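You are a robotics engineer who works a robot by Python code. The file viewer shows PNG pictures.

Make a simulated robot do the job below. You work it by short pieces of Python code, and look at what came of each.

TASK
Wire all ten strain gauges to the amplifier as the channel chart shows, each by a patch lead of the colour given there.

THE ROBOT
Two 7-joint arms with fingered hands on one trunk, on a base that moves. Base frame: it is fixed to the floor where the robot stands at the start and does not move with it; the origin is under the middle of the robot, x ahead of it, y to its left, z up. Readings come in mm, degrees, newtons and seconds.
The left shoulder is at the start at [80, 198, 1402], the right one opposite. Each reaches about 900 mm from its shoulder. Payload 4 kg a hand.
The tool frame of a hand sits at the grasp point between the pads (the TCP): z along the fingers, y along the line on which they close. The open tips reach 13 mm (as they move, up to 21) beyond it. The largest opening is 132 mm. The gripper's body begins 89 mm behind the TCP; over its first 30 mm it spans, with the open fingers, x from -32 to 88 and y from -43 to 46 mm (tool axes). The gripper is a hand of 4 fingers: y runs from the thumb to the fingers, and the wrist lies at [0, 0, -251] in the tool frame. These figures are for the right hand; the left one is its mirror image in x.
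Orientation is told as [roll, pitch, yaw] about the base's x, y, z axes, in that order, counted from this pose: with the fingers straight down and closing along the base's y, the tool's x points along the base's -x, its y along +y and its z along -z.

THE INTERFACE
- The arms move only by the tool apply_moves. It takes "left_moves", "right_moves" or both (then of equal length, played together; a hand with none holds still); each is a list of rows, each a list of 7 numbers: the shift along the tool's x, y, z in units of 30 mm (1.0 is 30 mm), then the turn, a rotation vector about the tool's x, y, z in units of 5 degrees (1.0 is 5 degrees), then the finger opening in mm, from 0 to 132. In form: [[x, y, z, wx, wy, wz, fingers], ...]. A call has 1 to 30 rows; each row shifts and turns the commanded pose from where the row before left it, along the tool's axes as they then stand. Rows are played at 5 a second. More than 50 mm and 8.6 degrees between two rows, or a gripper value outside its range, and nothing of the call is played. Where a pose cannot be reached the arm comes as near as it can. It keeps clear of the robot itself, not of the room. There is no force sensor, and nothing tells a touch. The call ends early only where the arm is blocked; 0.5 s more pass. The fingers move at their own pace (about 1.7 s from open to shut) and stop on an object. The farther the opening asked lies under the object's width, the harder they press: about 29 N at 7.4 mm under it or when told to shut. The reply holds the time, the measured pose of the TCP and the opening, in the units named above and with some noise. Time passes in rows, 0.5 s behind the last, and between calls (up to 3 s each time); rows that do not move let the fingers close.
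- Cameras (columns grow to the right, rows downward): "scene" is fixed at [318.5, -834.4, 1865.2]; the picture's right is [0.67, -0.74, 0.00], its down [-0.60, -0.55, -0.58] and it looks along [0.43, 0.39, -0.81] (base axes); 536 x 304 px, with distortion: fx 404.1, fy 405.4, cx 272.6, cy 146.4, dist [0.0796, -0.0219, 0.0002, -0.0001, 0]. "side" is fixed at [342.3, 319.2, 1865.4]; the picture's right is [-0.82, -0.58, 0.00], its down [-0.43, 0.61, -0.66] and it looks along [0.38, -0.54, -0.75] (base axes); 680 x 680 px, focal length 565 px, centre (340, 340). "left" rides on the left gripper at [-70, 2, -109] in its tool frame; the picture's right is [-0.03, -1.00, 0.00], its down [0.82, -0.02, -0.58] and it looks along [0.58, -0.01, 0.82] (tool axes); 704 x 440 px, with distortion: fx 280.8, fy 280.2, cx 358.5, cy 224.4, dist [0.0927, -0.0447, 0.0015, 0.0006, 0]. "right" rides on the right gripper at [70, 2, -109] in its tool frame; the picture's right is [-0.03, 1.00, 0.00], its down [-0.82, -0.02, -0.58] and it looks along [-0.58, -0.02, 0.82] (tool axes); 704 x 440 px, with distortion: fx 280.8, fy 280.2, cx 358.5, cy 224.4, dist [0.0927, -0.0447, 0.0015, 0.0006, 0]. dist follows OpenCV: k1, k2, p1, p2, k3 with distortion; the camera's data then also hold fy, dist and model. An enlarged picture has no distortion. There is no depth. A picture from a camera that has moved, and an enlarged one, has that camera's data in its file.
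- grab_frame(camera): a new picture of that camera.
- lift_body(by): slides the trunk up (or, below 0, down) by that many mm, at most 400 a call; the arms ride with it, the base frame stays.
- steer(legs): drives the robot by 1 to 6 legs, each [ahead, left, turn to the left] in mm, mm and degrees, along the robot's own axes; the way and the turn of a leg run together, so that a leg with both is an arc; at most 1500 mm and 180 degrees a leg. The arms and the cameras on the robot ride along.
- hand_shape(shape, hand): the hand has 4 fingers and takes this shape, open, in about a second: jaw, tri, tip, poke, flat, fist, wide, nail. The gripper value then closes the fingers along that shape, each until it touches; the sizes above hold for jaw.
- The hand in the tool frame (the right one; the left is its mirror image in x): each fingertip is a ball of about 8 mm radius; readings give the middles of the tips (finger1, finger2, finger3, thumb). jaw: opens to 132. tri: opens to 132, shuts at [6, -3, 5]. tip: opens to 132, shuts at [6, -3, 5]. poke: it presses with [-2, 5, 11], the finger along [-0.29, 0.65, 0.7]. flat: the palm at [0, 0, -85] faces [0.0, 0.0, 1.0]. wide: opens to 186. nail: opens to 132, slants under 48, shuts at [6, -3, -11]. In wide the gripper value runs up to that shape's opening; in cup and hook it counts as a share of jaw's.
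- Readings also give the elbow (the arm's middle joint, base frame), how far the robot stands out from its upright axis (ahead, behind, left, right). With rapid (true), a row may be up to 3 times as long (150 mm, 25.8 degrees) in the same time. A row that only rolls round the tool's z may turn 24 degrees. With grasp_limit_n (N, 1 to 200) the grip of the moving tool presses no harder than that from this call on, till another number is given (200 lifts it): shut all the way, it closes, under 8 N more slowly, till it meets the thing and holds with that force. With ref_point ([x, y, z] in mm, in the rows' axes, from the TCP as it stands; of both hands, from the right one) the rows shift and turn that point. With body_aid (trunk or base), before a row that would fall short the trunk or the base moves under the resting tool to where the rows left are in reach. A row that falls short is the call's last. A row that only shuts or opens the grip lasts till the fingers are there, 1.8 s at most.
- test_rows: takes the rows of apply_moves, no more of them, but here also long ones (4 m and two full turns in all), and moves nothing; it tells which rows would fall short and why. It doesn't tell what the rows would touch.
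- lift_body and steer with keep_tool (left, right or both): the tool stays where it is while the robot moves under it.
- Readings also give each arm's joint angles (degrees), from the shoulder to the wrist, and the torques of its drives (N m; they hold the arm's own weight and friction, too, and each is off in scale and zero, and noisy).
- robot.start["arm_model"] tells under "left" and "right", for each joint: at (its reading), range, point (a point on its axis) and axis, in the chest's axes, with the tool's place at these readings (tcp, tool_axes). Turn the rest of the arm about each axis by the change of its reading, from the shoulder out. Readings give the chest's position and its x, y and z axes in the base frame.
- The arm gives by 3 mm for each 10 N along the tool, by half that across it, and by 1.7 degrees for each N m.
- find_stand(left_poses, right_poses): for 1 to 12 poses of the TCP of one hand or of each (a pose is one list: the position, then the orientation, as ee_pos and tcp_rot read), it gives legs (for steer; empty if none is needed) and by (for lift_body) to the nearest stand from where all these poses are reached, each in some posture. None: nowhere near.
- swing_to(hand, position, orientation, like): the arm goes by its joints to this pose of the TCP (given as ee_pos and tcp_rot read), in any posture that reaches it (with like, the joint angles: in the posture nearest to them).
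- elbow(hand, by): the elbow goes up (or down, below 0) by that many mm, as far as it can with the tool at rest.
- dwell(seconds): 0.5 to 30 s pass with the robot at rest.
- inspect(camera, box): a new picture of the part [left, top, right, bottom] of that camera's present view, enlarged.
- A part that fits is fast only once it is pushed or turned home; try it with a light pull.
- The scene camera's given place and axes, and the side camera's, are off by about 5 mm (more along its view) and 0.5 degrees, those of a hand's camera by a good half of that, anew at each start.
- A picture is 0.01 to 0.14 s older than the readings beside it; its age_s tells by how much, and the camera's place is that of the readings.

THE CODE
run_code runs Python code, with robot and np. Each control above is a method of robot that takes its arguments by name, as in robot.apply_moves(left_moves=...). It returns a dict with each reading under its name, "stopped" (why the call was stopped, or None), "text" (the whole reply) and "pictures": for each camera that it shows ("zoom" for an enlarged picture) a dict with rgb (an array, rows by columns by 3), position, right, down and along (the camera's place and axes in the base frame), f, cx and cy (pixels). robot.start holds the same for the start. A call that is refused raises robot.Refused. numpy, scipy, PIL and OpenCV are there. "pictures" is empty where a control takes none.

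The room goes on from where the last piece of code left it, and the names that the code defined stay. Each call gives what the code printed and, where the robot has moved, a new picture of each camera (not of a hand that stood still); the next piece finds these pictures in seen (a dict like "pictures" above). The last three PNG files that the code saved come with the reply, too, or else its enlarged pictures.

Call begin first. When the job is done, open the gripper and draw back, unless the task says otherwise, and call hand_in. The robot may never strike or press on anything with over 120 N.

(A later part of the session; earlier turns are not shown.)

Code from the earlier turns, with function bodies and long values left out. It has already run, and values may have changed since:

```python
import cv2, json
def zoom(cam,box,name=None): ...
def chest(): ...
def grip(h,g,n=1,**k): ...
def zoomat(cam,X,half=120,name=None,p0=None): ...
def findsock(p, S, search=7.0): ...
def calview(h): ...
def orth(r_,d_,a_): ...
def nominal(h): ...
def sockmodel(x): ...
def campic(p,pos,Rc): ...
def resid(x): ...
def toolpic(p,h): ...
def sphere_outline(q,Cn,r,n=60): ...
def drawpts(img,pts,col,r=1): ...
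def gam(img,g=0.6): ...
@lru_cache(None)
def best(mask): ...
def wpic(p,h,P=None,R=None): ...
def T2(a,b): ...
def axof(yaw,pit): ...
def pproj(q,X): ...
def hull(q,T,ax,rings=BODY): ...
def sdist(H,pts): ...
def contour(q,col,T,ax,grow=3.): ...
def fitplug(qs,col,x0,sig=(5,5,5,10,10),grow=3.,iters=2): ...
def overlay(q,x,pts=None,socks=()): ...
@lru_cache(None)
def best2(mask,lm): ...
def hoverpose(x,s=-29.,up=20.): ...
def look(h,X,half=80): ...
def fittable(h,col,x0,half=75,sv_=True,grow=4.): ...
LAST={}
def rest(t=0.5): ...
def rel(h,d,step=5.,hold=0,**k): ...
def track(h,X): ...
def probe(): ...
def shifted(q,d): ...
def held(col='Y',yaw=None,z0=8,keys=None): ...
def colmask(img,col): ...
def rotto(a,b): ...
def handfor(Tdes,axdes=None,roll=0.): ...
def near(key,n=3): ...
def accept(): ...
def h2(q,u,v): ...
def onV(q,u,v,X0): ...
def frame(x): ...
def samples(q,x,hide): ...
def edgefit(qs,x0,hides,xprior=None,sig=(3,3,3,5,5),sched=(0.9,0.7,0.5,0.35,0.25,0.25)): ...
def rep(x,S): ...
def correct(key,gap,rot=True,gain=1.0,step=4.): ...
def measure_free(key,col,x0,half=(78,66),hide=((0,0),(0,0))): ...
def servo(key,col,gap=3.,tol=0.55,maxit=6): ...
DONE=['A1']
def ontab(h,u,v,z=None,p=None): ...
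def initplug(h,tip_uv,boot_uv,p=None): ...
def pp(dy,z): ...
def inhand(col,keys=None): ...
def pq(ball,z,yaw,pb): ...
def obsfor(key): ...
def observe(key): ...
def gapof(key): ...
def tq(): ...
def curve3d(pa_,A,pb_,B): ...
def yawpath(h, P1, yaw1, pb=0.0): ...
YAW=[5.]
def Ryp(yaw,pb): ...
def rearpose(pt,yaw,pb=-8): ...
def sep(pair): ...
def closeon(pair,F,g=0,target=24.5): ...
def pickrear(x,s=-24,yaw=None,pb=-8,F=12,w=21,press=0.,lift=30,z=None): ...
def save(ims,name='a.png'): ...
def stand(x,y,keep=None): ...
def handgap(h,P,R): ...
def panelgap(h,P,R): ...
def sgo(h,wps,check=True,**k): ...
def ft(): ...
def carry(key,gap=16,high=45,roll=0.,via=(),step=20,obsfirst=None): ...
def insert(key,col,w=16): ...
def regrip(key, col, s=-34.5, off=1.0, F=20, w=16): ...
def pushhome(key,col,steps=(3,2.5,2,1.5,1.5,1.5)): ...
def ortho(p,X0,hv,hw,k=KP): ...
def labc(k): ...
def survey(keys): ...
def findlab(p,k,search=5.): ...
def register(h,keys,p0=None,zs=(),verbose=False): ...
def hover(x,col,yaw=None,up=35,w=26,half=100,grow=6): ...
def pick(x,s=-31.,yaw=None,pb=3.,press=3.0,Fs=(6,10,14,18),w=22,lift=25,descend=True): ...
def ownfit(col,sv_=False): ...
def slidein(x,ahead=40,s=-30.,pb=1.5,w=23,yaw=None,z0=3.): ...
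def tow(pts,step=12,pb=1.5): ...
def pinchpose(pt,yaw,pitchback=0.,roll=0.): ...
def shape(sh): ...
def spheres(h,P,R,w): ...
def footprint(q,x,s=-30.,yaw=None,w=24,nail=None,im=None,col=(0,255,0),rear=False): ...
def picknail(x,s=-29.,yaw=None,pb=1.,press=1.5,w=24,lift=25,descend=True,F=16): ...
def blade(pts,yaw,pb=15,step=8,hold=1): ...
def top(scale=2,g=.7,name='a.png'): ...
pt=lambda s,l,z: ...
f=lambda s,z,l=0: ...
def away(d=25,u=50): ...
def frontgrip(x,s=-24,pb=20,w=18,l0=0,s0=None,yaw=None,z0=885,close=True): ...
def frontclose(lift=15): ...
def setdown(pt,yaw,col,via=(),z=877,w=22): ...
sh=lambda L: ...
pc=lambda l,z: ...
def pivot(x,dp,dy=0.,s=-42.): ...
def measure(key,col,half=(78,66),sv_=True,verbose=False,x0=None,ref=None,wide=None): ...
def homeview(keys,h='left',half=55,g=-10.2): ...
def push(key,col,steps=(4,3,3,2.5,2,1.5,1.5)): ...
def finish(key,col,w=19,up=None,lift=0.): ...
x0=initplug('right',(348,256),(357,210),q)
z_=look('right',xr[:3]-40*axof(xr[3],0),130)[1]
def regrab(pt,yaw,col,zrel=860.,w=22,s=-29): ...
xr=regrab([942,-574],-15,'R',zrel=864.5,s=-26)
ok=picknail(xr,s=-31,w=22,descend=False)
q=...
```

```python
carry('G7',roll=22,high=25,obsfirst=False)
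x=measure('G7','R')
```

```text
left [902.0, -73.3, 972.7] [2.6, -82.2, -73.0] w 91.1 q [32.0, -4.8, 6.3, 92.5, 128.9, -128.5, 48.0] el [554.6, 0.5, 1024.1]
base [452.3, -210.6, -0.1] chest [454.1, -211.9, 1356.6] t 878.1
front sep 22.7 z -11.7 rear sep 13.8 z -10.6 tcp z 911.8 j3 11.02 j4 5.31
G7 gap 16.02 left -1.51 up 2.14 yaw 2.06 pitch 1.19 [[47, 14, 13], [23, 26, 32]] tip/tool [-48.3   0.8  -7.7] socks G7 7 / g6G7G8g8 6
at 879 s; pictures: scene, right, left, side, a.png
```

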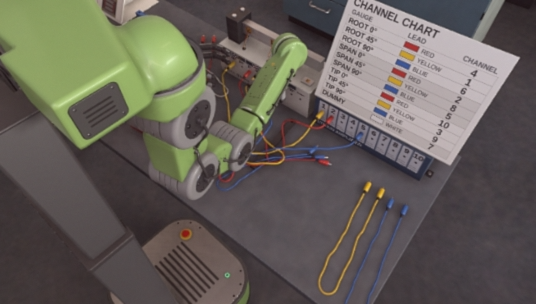

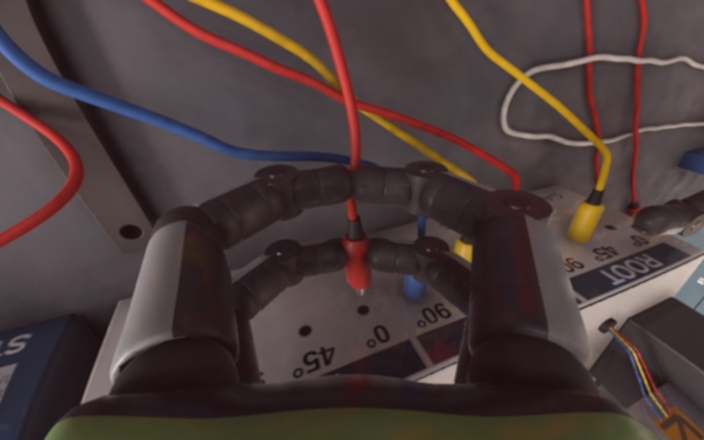

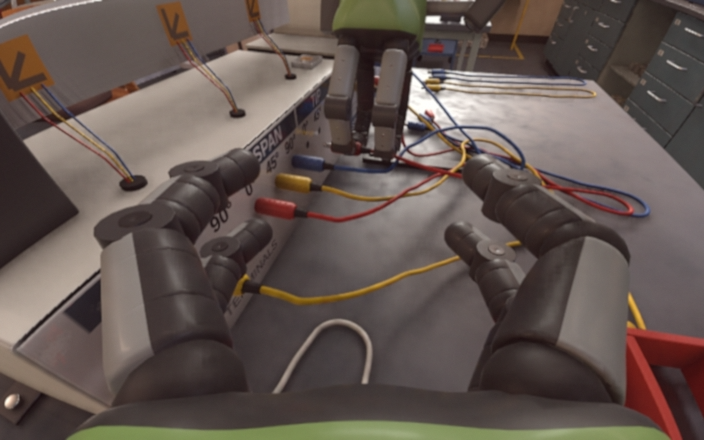

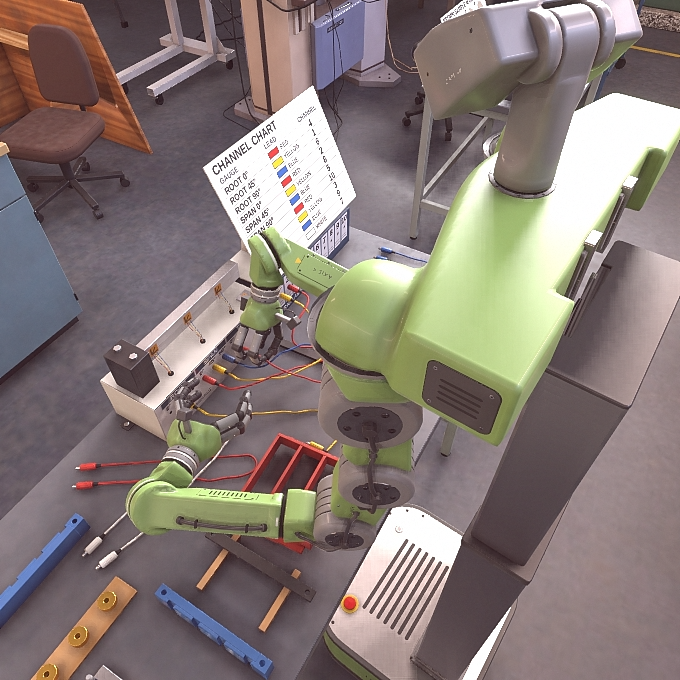

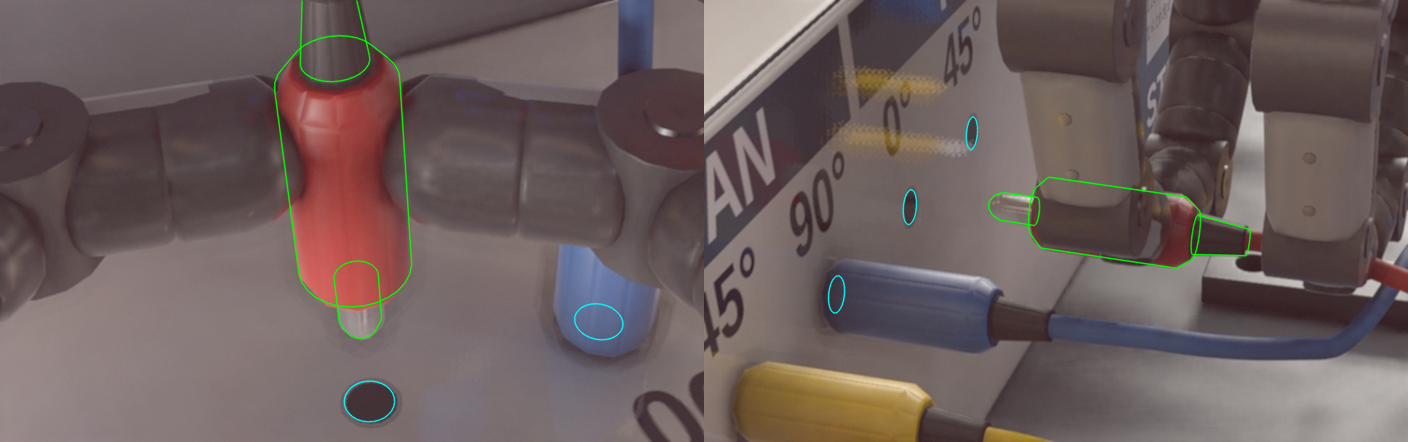

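```python
print(insert('G7','R',w=22));print(DONE)
save(homeview(['G6','G7'],half=42),'b.png')
```

```text
G7 gap 7.44 left 0.11 up -1.59 yaw -0.58 pitch -0.47 [[54, 14, 25], [21, 17, 32]] tip/tool [-48.7   0.7  -7.7] socks G7 7 / g6G7 3
G7 gap 3.24 left 0.25 up 0.91 yaw -0.56 pitch -0.46 [[55, 13, 28], [21, 16, 33]] tip/tool [-48.6   0.6  -7.7] socks  5 / g5g6G7 4
G7 gap 2.97 left 0.12 up 0.30 yaw -0.55 pitch -0.47 [[52, 14, 24], [19, 17, 32]] tip/tool [-48.5   0.6  -7.8] socks  5 / g5g6G7 4
G7 gap -2.65 left -0.26 up 0.07 yaw -1.35 pitch 0.55 [[51, 0, 27], [12, 1, 30]] tip/tool [-48.4   0.4  -8.3] socks  6 / g5g6G9G10 5
    cmd 4.0 j2 19.4 j6 -0.42 j1 0.4 sep 22.7
G7 gap -4.16 left -0.37 up 0.43 yaw -0.91 pitch 0.93 [[53, 0, 22], [16, 1, 28]] tip/tool [-47.8   0.7  -9. ] socks  6 / g5g6G9 3
    cmd 7.0 j2 21.0 j6 -1.01 j1 0.4 sep 22.7
G7 gap -5.20 left -0.16 up -0.21 yaw -1.33 pitch -0.11 [[54, 0, 27], [18, 0, 16]] tip/tool [-47.6   0.3  -8.8] socks  5 / g5g6G9 3
    cmd 10.0 j2 23.7 j6 -1.98 j1 1.4 sep 22.7
G7 gap -8.90 left -0.11 up 0.84 yaw -1.36 pitch 1.31 [[58, 0, 18], [17, 0, 26]] tip/tool [-47.5   0.5  -9.2] socks  4 / g5g6G9 3
    cmd 12.5 j2 22.9 j6 -1.39 j1 0.3 sep 22.7
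G7 gap -9.99 left -0.16 up 0.81 yaw -1.29 pitch 1.73 [[58, 0, 18], [15, 0, 24]] tip/tool [-47.2   0.6  -9.9] socks  4 / g5g6G9 3
    cmd 14.5 j2 23.5 j6 -1.88 j1 1.6 sep 22.7
G7 gap -9.90 left -0.04 up 0.93 yaw -0.42 pitch 0.75 [[55, 0, 18], [21, 0, 28]] tip/tool [-48.2   0.7  -8.7] socks  4 / g5g6G9 3
   pull j6 1.27
   seat j6 -2.78
G7 gap -10.39 left -0.07 up 0.41 yaw -0.50 pitch 0.16 | gap -10.15 left -0.31 up 0.40 yaw -1.08 pitch 0.41 [[99, 0, 24], [111, 0, 28]]
True
['A1', 'G2', 'A2', 'A5', 'G4', 'G5', 'G6', 'G7']
at 892 s; pictures: scene, right, side, a.png, b.png
```

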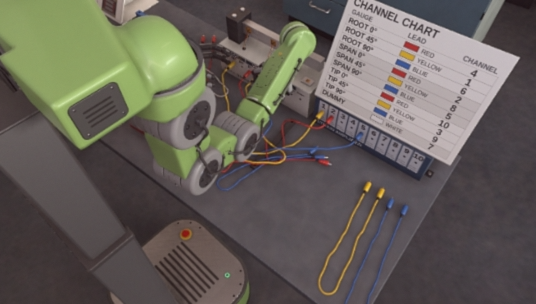

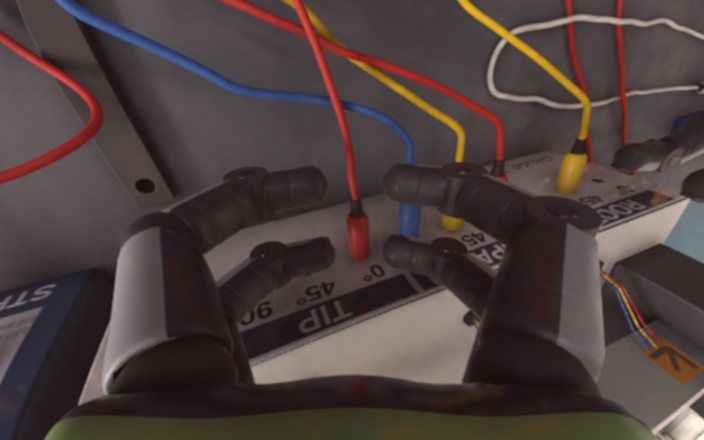

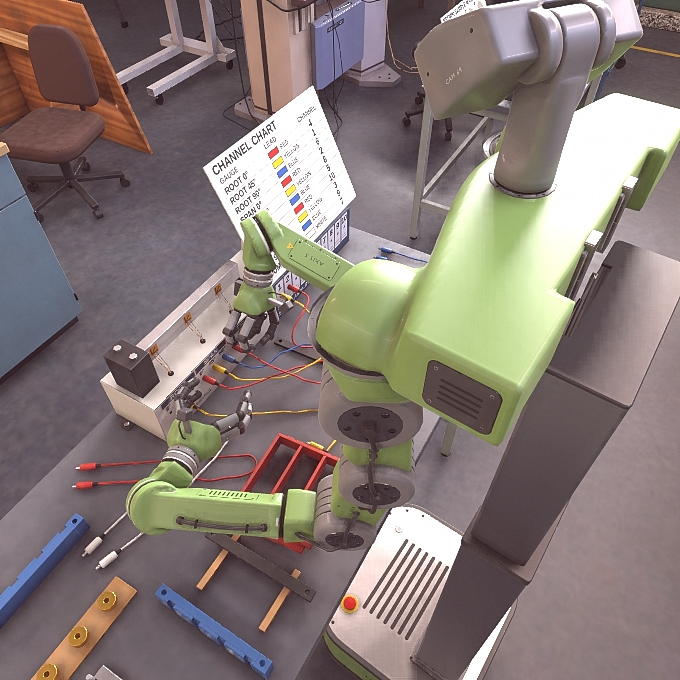

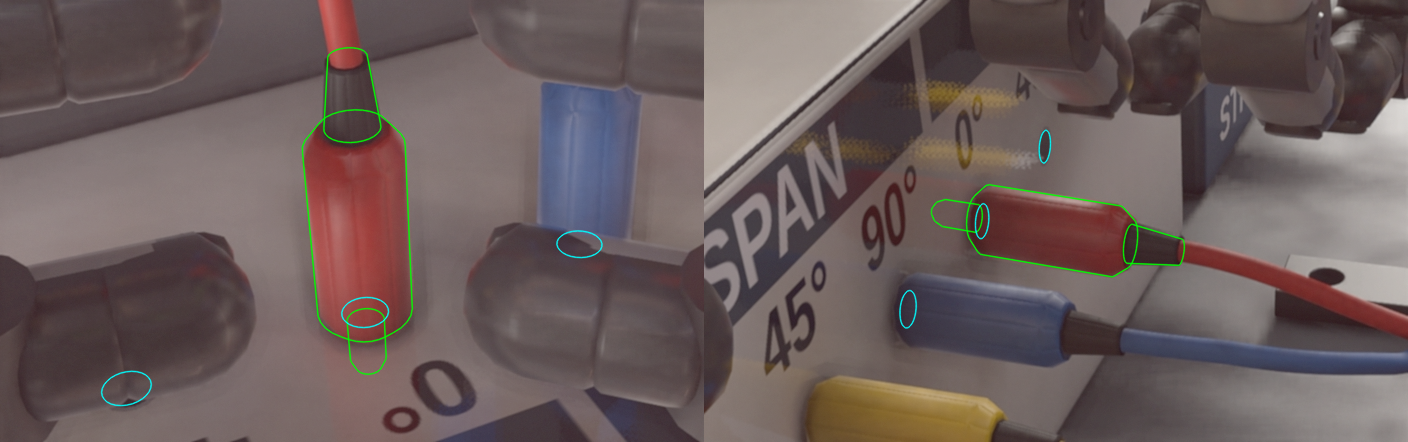

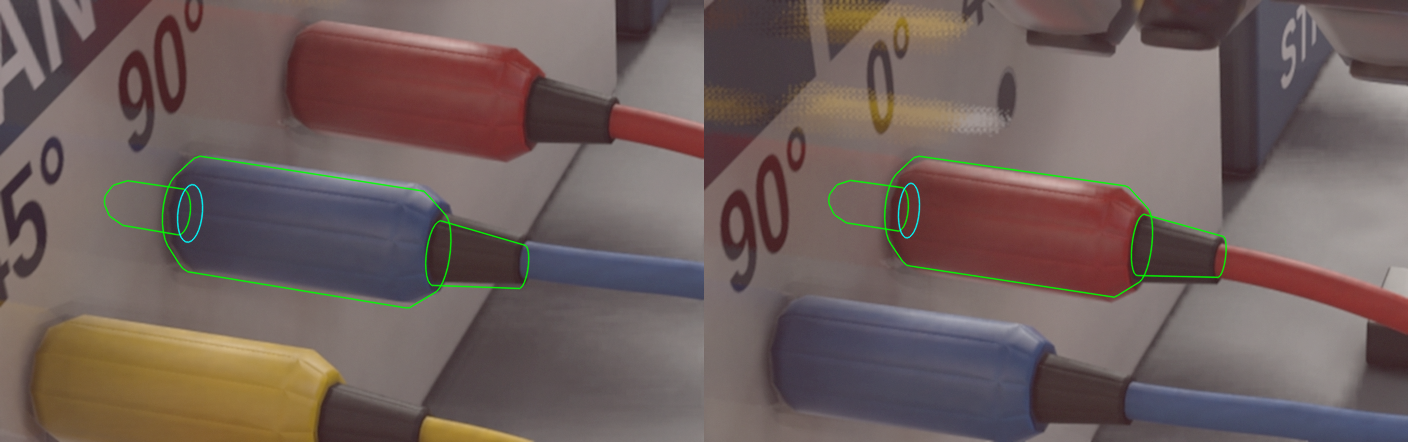

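```python
away()
sgo('right',[pinchpose([925,-380,1000],-10,0),pinchpose([905,-510,950],-55,5)],g=44,step=30,astep=8,hold=3);YAW[0]=-55
q=top()
```

```text
at 896 s; pictures: scene, right, side, a.png
```

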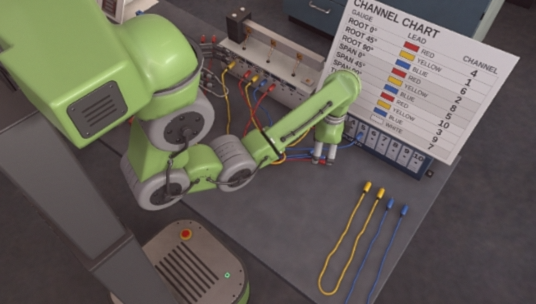

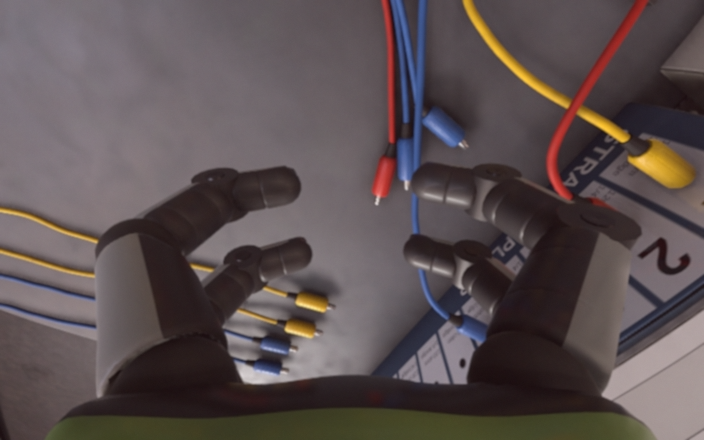

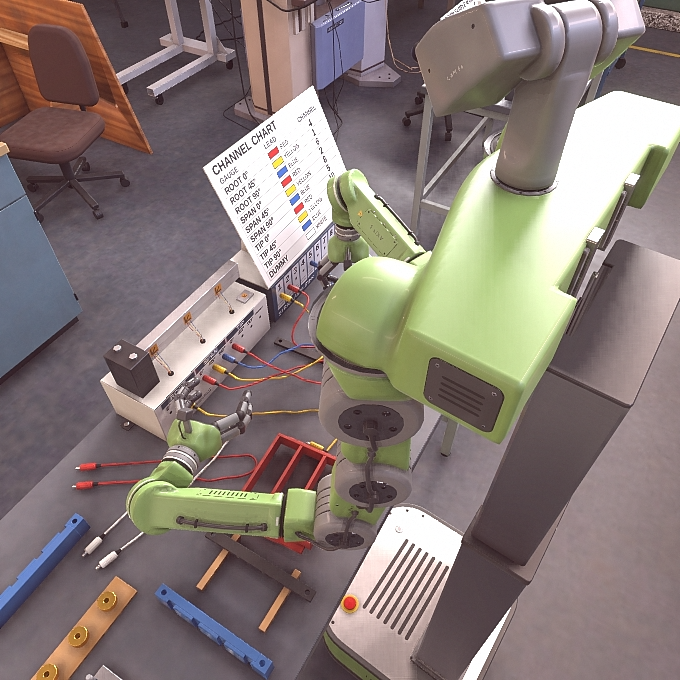

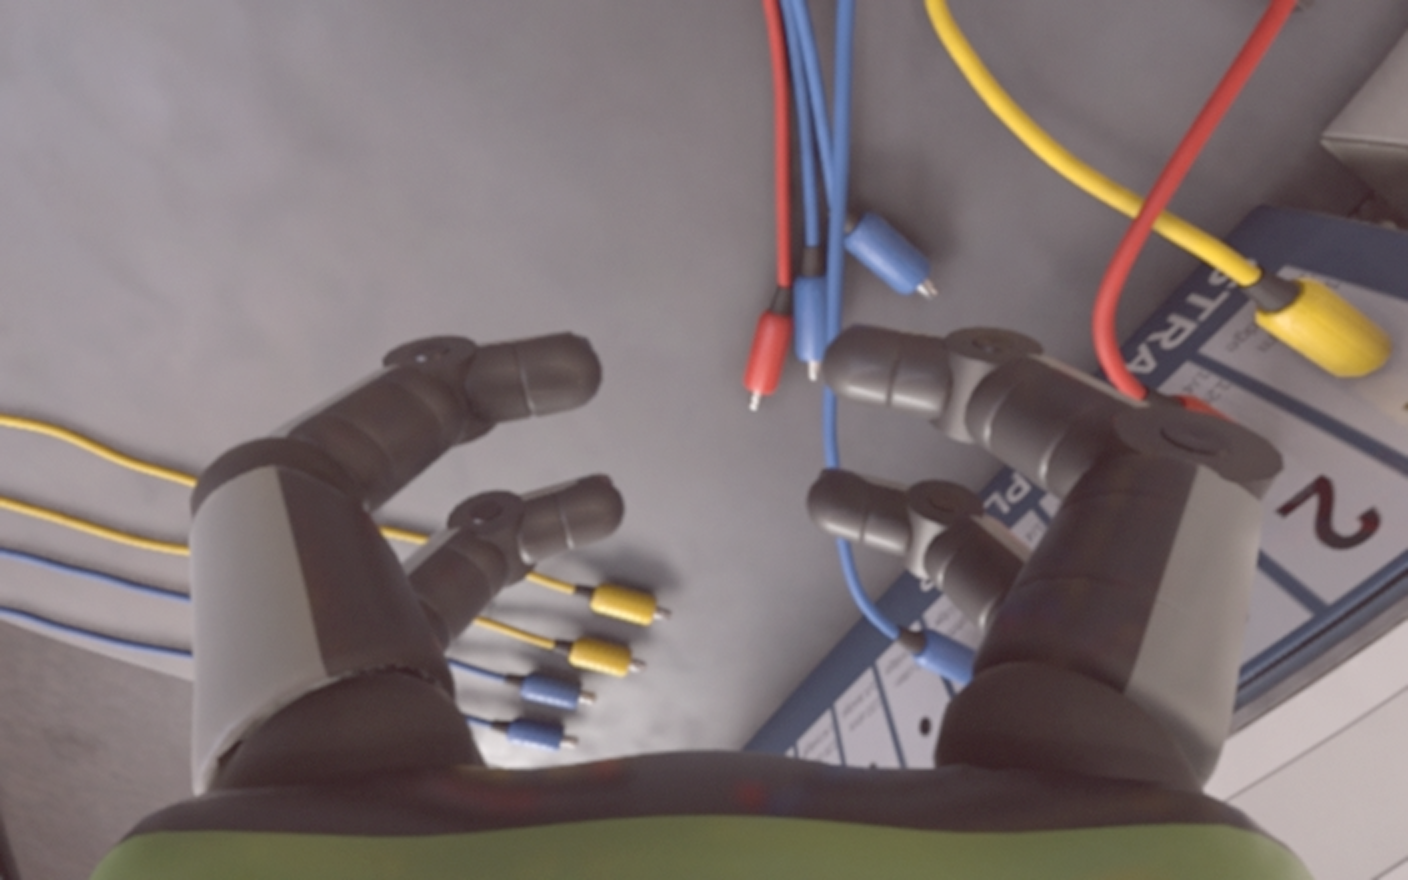

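```python
x0=initplug('right',(377,205),(391.5,143),q);print(x0)
xr=fittable('right','R',x0,half=60,sv_=False,grow=4)
xb1=initplug('right',(406.5,190),(406.5,124),q);xb2=initplug('right',(468,147),(422,110),q);print(xb1,xb2)
z_=look('right',xr[:3]-25*axof(xr[3],0),100)[1]
save([footprint(z_,xr,-7,w=14),LAST['tab']])
```

```text
[ 926.04 -516.62  855.2   -66.49    0.  ]
table fit [ 925.83 -516.58  855.2   -67.41   -0.  ] [58.]
[ 937.84 -493.86  855.2   -51.34    0.  ] [ 956.44 -444.28  855.2    -1.57    0.  ]
at 896 s; pictures: a.png
```

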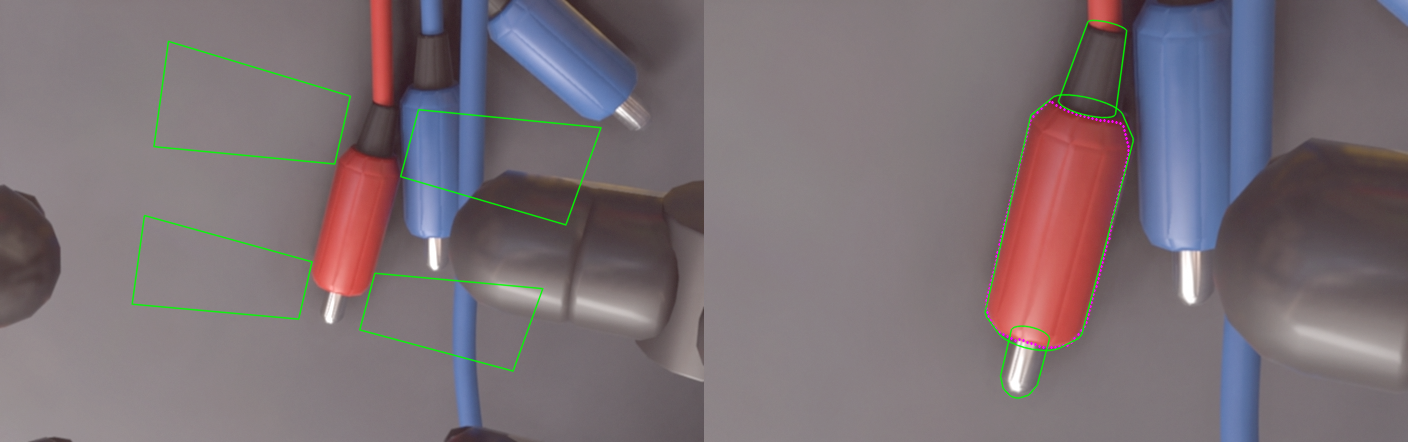

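```python
ok=frontgrip(xr,s=-12,pb=24,w=16,l0=-18,s0=-8,z0=885);print(ok)
```

```text
front sep 30.6 z -10.4 rear sep 32.2 z -11.1 tcp z 860.3 j3 10.43 j4 4.92
front sep 24.9 z -11.0 rear sep 11.3 z -9.4 tcp z 869.1 j3 10.98 j4 5.31
True
at 910 s; pictures: scene, right, side, a.png
```

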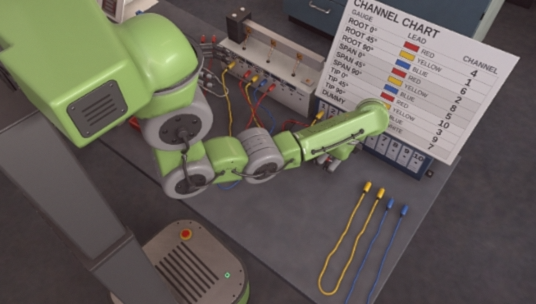

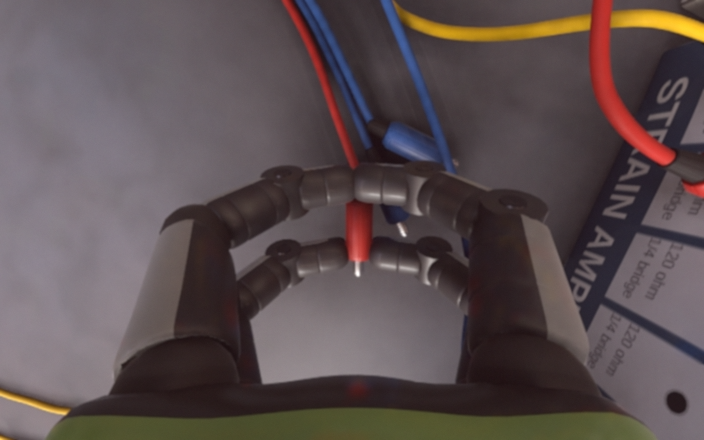

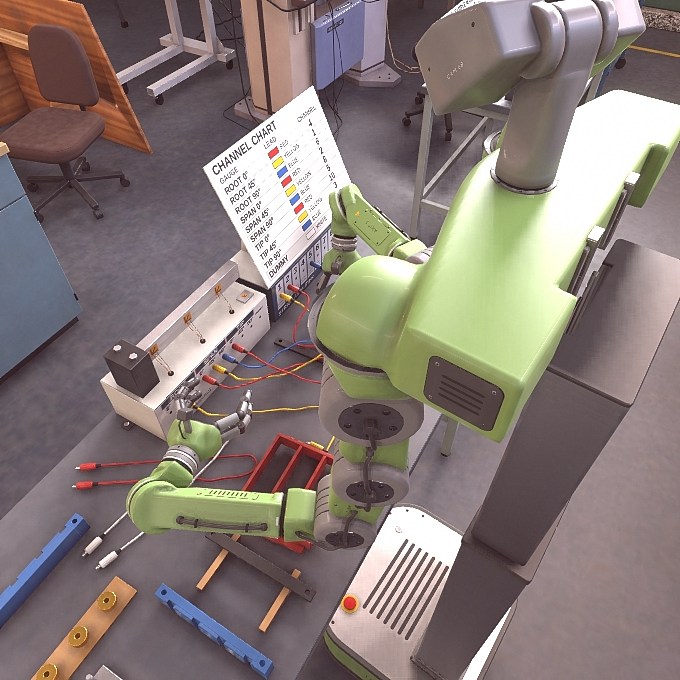

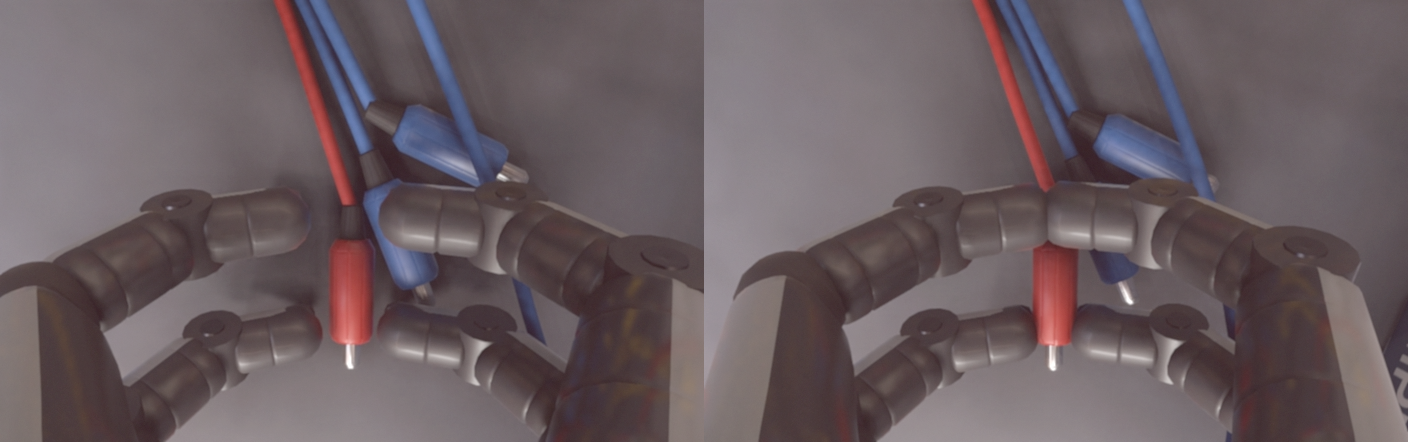

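```python
xr=setdown([925,-575],-68,'R',via=[(918,-535,875,-72)],z=874)
```

```text
front sep 24.9 z -11.0 rear sep 11.3 z -9.4 tcp z 871.9 j3 11.26 j4 5.56
table fit [ 931.55 -578.64  855.2   -73.91    0.  ] [55.]
table fit [ 932.27 -577.87  855.2   -74.03   -0.  ] [46.]
at 917 s; pictures: scene, right, side, a.png
```

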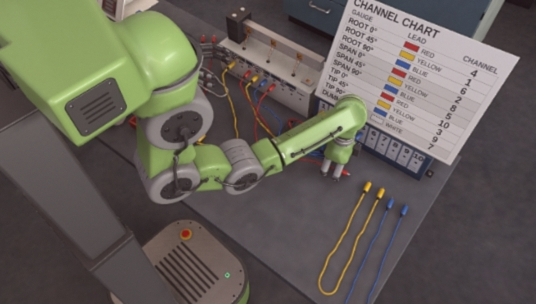

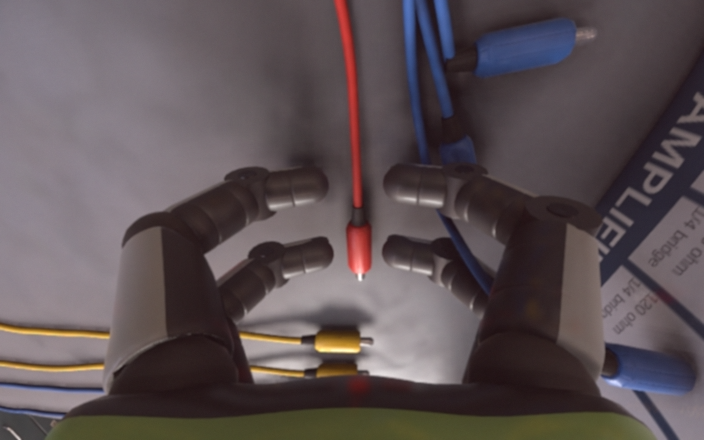

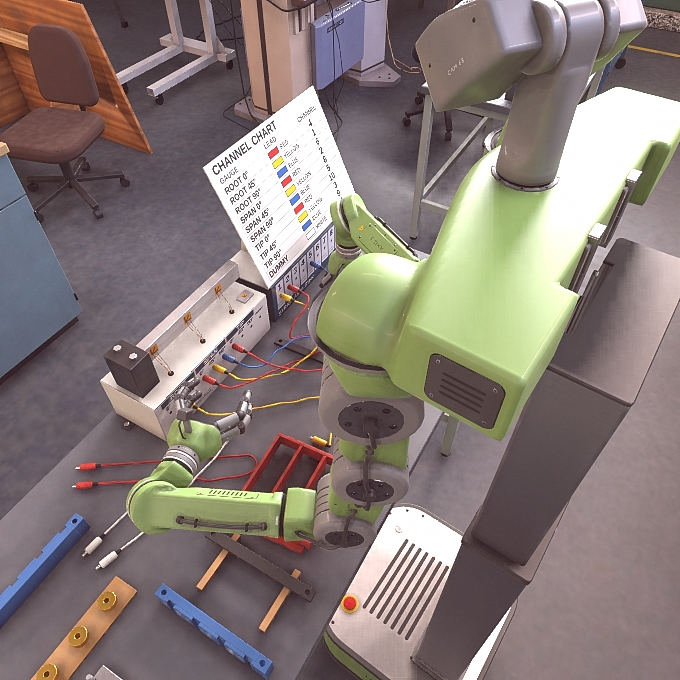

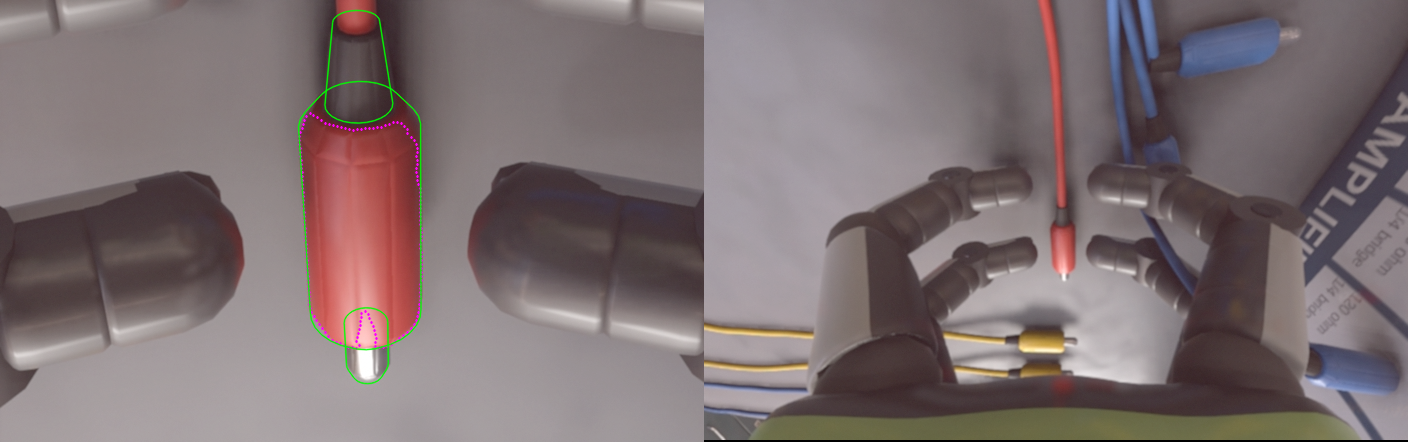

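```python
ok=frontgrip(xr,s=-28,pb=18,w=20,z0=874);print(ok)
if ok: xr=setdown([893,-560],-84,'R',z=872)
```

```text
front sep 36.5 z -10.1 rear sep 37.2 z -10.7 tcp z 856.2 j3 11.28 j4 4.87
front sep 24.7 z -10.9 rear sep 11.4 z -9.1 tcp z 871.7 j3 11.17 j4 5.5
True
front sep 24.7 z -10.9 rear sep 11.4 z -9.1 tcp z 866.2 j3 10.69 j4 5.13
table fit [ 897.82 -587.09  855.2   -86.52   -0.  ] [51.]
table fit [ 897.36 -587.75  855.2   -86.35   -0.  ] [52.]
at 932 s; pictures: scene, right, side, a.png
```

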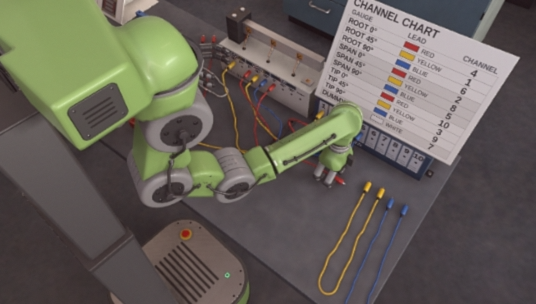

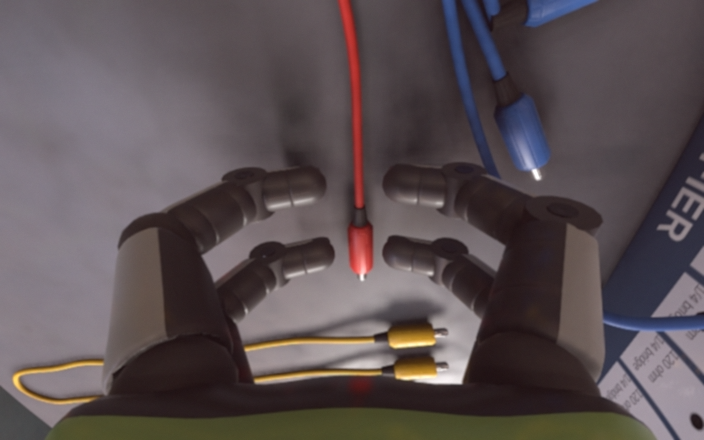

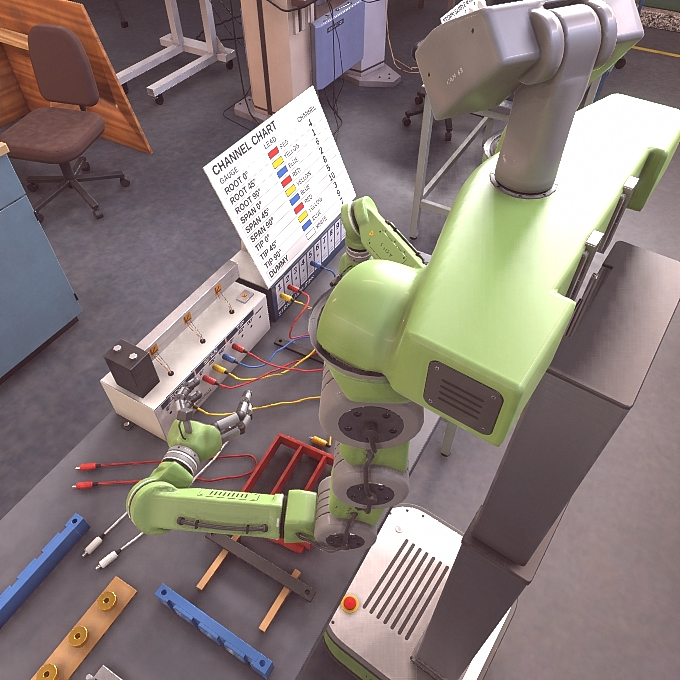

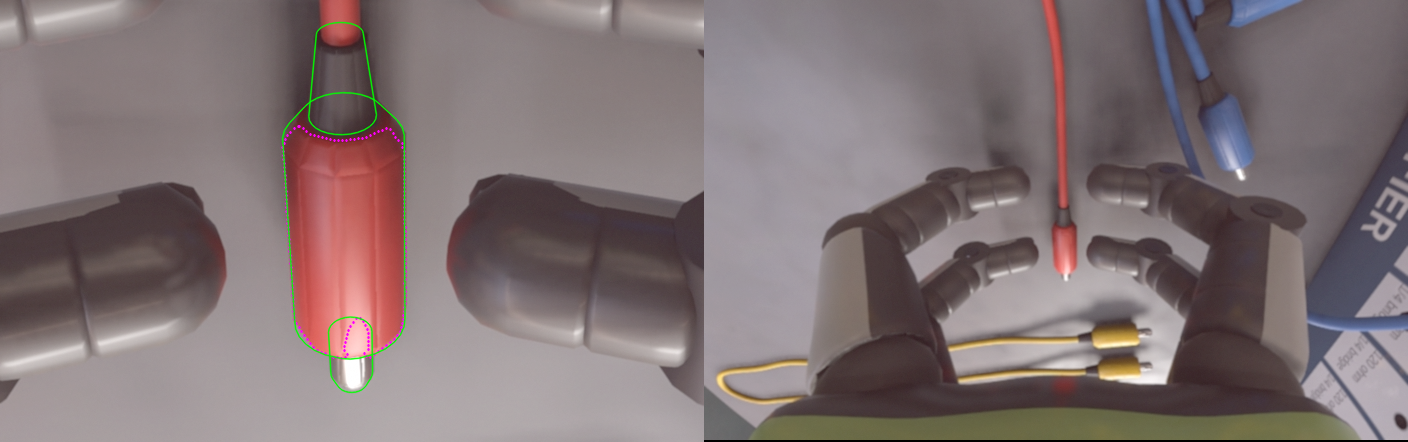

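```python
ok=picknail(xr,s=-31,w=22,descend=False);print(ok)
def towq(pts,step=10,pb=1.):
    for x_,y_,z_,yaw in pts:
        sgo('right',[pinchpose([x_,y_,z_],yaw,pb)],step=step,astep=6,hold=1);YAW[0]=yaw
        print((x_,y_,z_,yaw),f"sep {sep('front'):.1f}/{sep('rear'):.1f}",tq())
        if sep('front')<17: raise RuntimeError('grip lost')
def scn(box=(200,80,440,260),name='a.png'):
    z_=zoom('scene',box);save([gam(z_['rgb'],.7)],name);return z_
if ok:
    towq([(895,-560,930,-84),(915,-610,940,-72),(935,-660,940,-68)])
    scn()
```

```text
down front sep 38.3 z -10.8 rear sep 38.0 z -11.0 tcp z 848.1 j3 10.25 j4 5.24
5N front sep 25.6 z -10.5 rear sep 14.2 z -9.9 tcp z 848.1 j3 9.8 j4 4.91
9N front sep 24.7 z -11.9 rear sep 13.6 z -10.6 tcp z 848.0 j3 10.03 j4 4.99
up front sep 25.4 z -10.6 rear sep 13.2 z -10.1 tcp z 872.0 j3 10.54 j4 4.97
firm front sep 24.8 z -11.6 rear sep 12.6 z -10.8 tcp z 871.9 j3 10.59 j4 5.39
True
(895, -560, 930, -84) sep 23.2/12.6 [0.53, 12.53, 10.95, 5.29, -0.11, 0.02, -0.05]
(915, -610, 940, -72) sep 23.2/12.6 [-0.16, 14.76, 11.66, 5.43, -0.14, 0.15, 0.0]
(935, -660, 940, -68) sep 23.2/12.6 [0.16, 16.88, 12.24, 5.25, -0.07, -0.24, 0.02]
at 945 s; pictures: scene, right, side, a.png
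```

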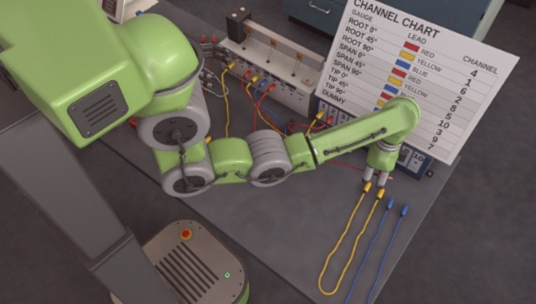

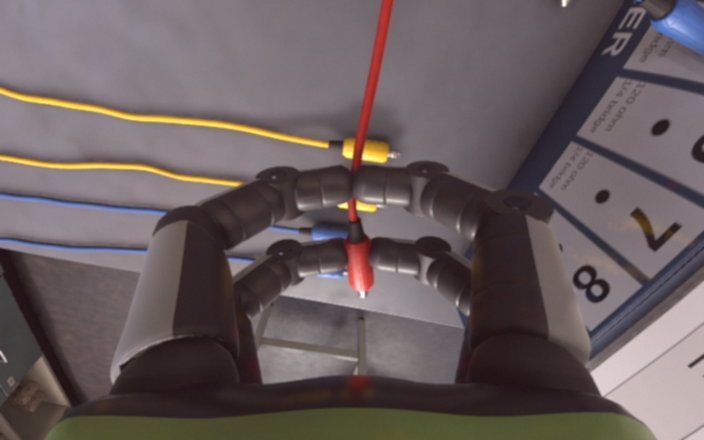

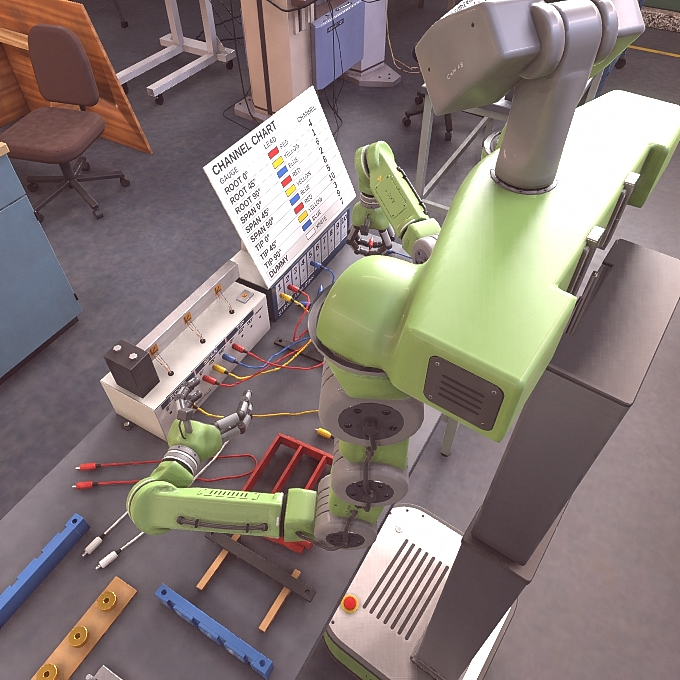

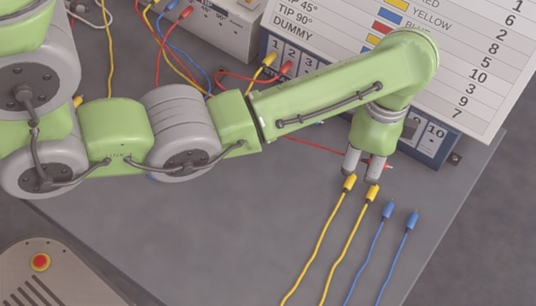

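```python
ql=look('left',[860,-420,870],170)[1];save([cv2.resize(gam(ql['rgb'],.7),None,fx=1.6,fy=1.6,interpolation=cv2.INTER_CUBIC)])
```

```text
at 945 s; pictures: a.png
```

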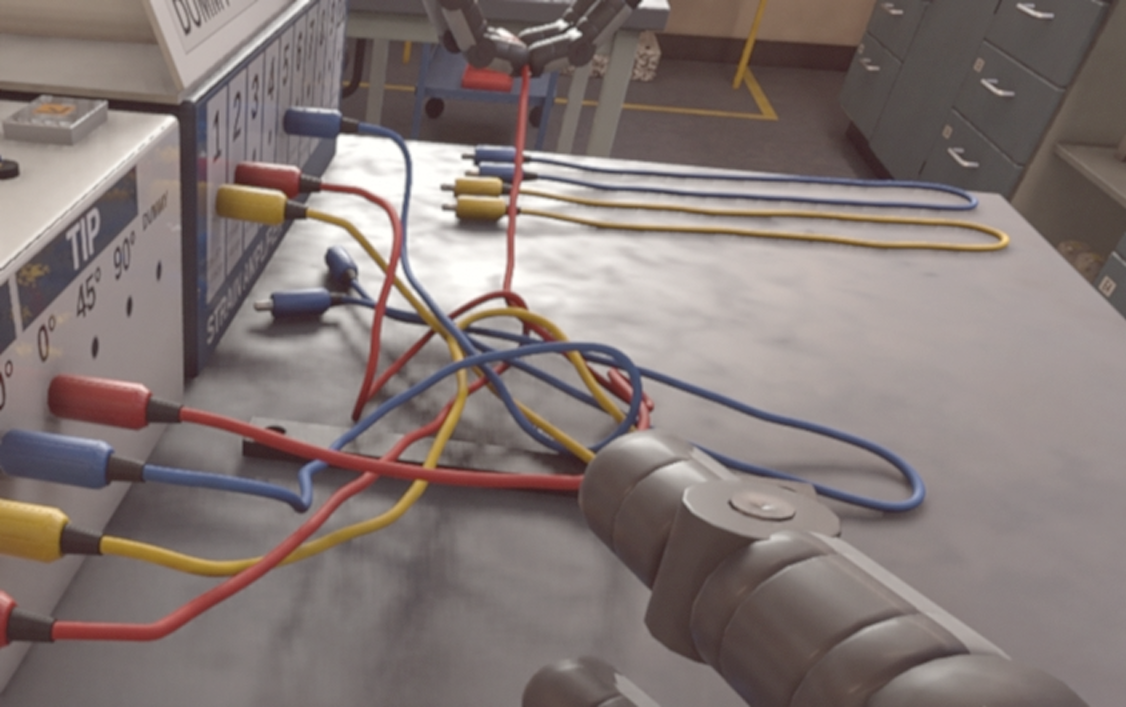

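```python
towq([(950,-695,940,-68),(962,-730,938,-68)])
a=gam(look('left',[860,-420,870],170)[1]['rgb'],.7)
towq([(972,-760,936,-68)])
b=gam(look('left',[860,-420,870],170)[1]['rgb'],.7);save([a,b])
```

```text
(950, -695, 940, -68) sep 23.2/12.7 [0.58, 19.2, 12.17, 5.86, -0.09, -0.3, 0.0]
(962, -730, 938, -68) sep 23.2/12.7 [0.52, 21.91, 12.24, 6.02, -0.24, -0.39, 0.01]
(972, -760, 936, -68) sep 23.2/12.7 [1.09, 25.26, 12.07, 5.63, -0.17, -0.35, -0.13]
at 949 s; pictures: scene, right, side, a.png
```

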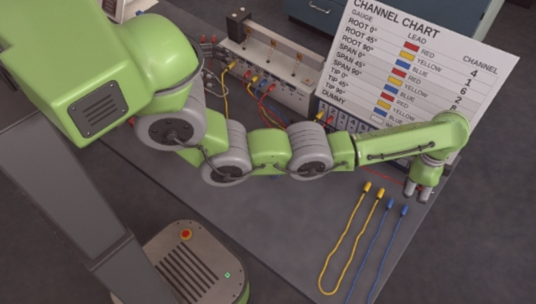

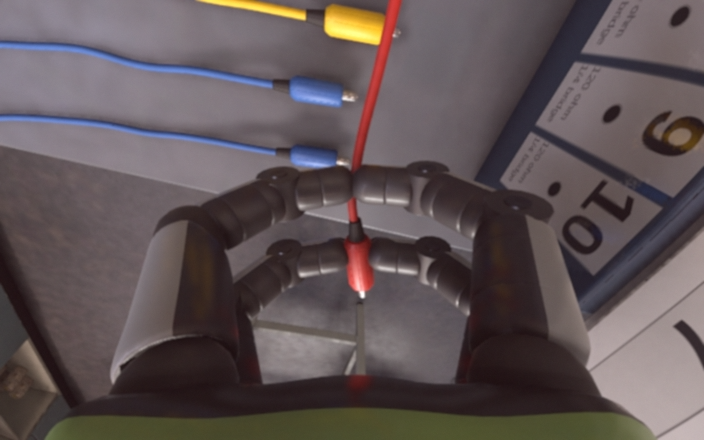

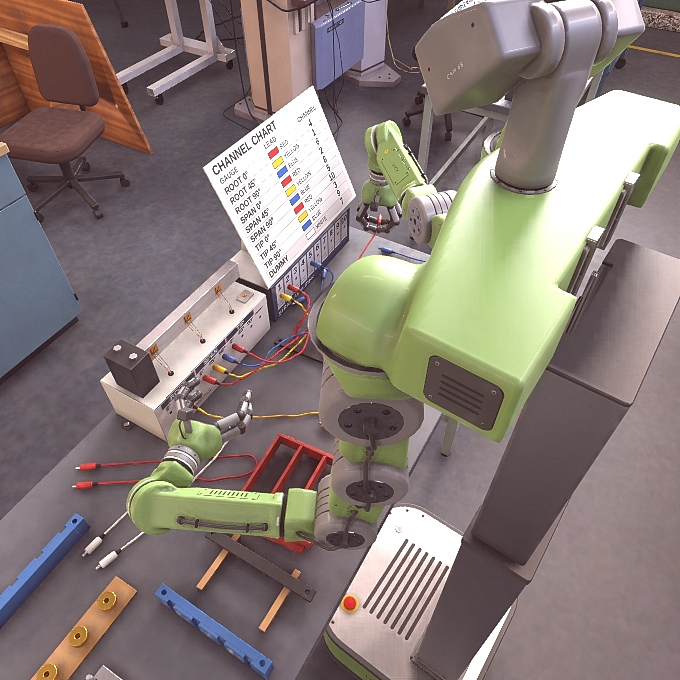

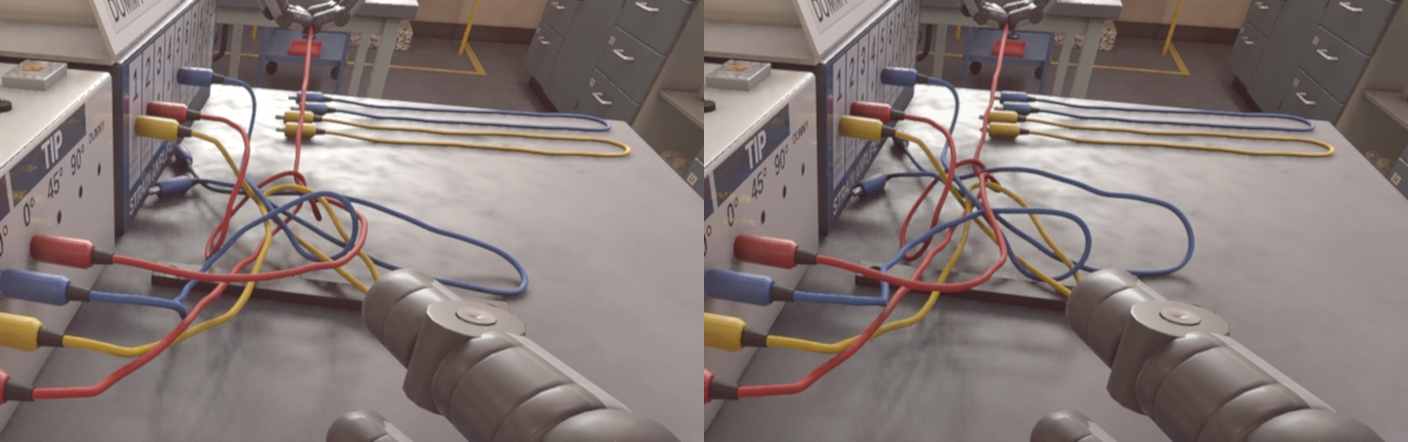

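```python
try:
    print(obsfor('A10')[0])
    carry('A10',roll=22,high=20,obsfirst=False)
    x=measure('A10','R')
except Exception as e: print(e)
```

```text
[ 944.56 -562.33  973.43]
left [947.8, -561.7, 972.4] [1.0, -82.0, -70.9] w 91.1 q [-43.1, 20.7, -1.8, 69.2, 84.3, -31.5, 19.2] el [639.1, -118.1, 1053.8]
base [452.3, -210.6, -0.2] chest [456.4, -214.3, 1361.1] t 958.4
front sep 23.2 z -11.6 rear sep 12.7 z -10.7 tcp z 910.2 j3 11.54 j4 5.26
A10 gap 13.43 left -1.35 up 0.71 yaw 2.74 pitch 1.54 [[50, 11, 21], [26, 29, 33]] tip/tool [-49.8   1.9  -7.5] socks A9A10 10 / A8A9A10 9
at 960 s; pictures: scene, right, left, side, a.png
```

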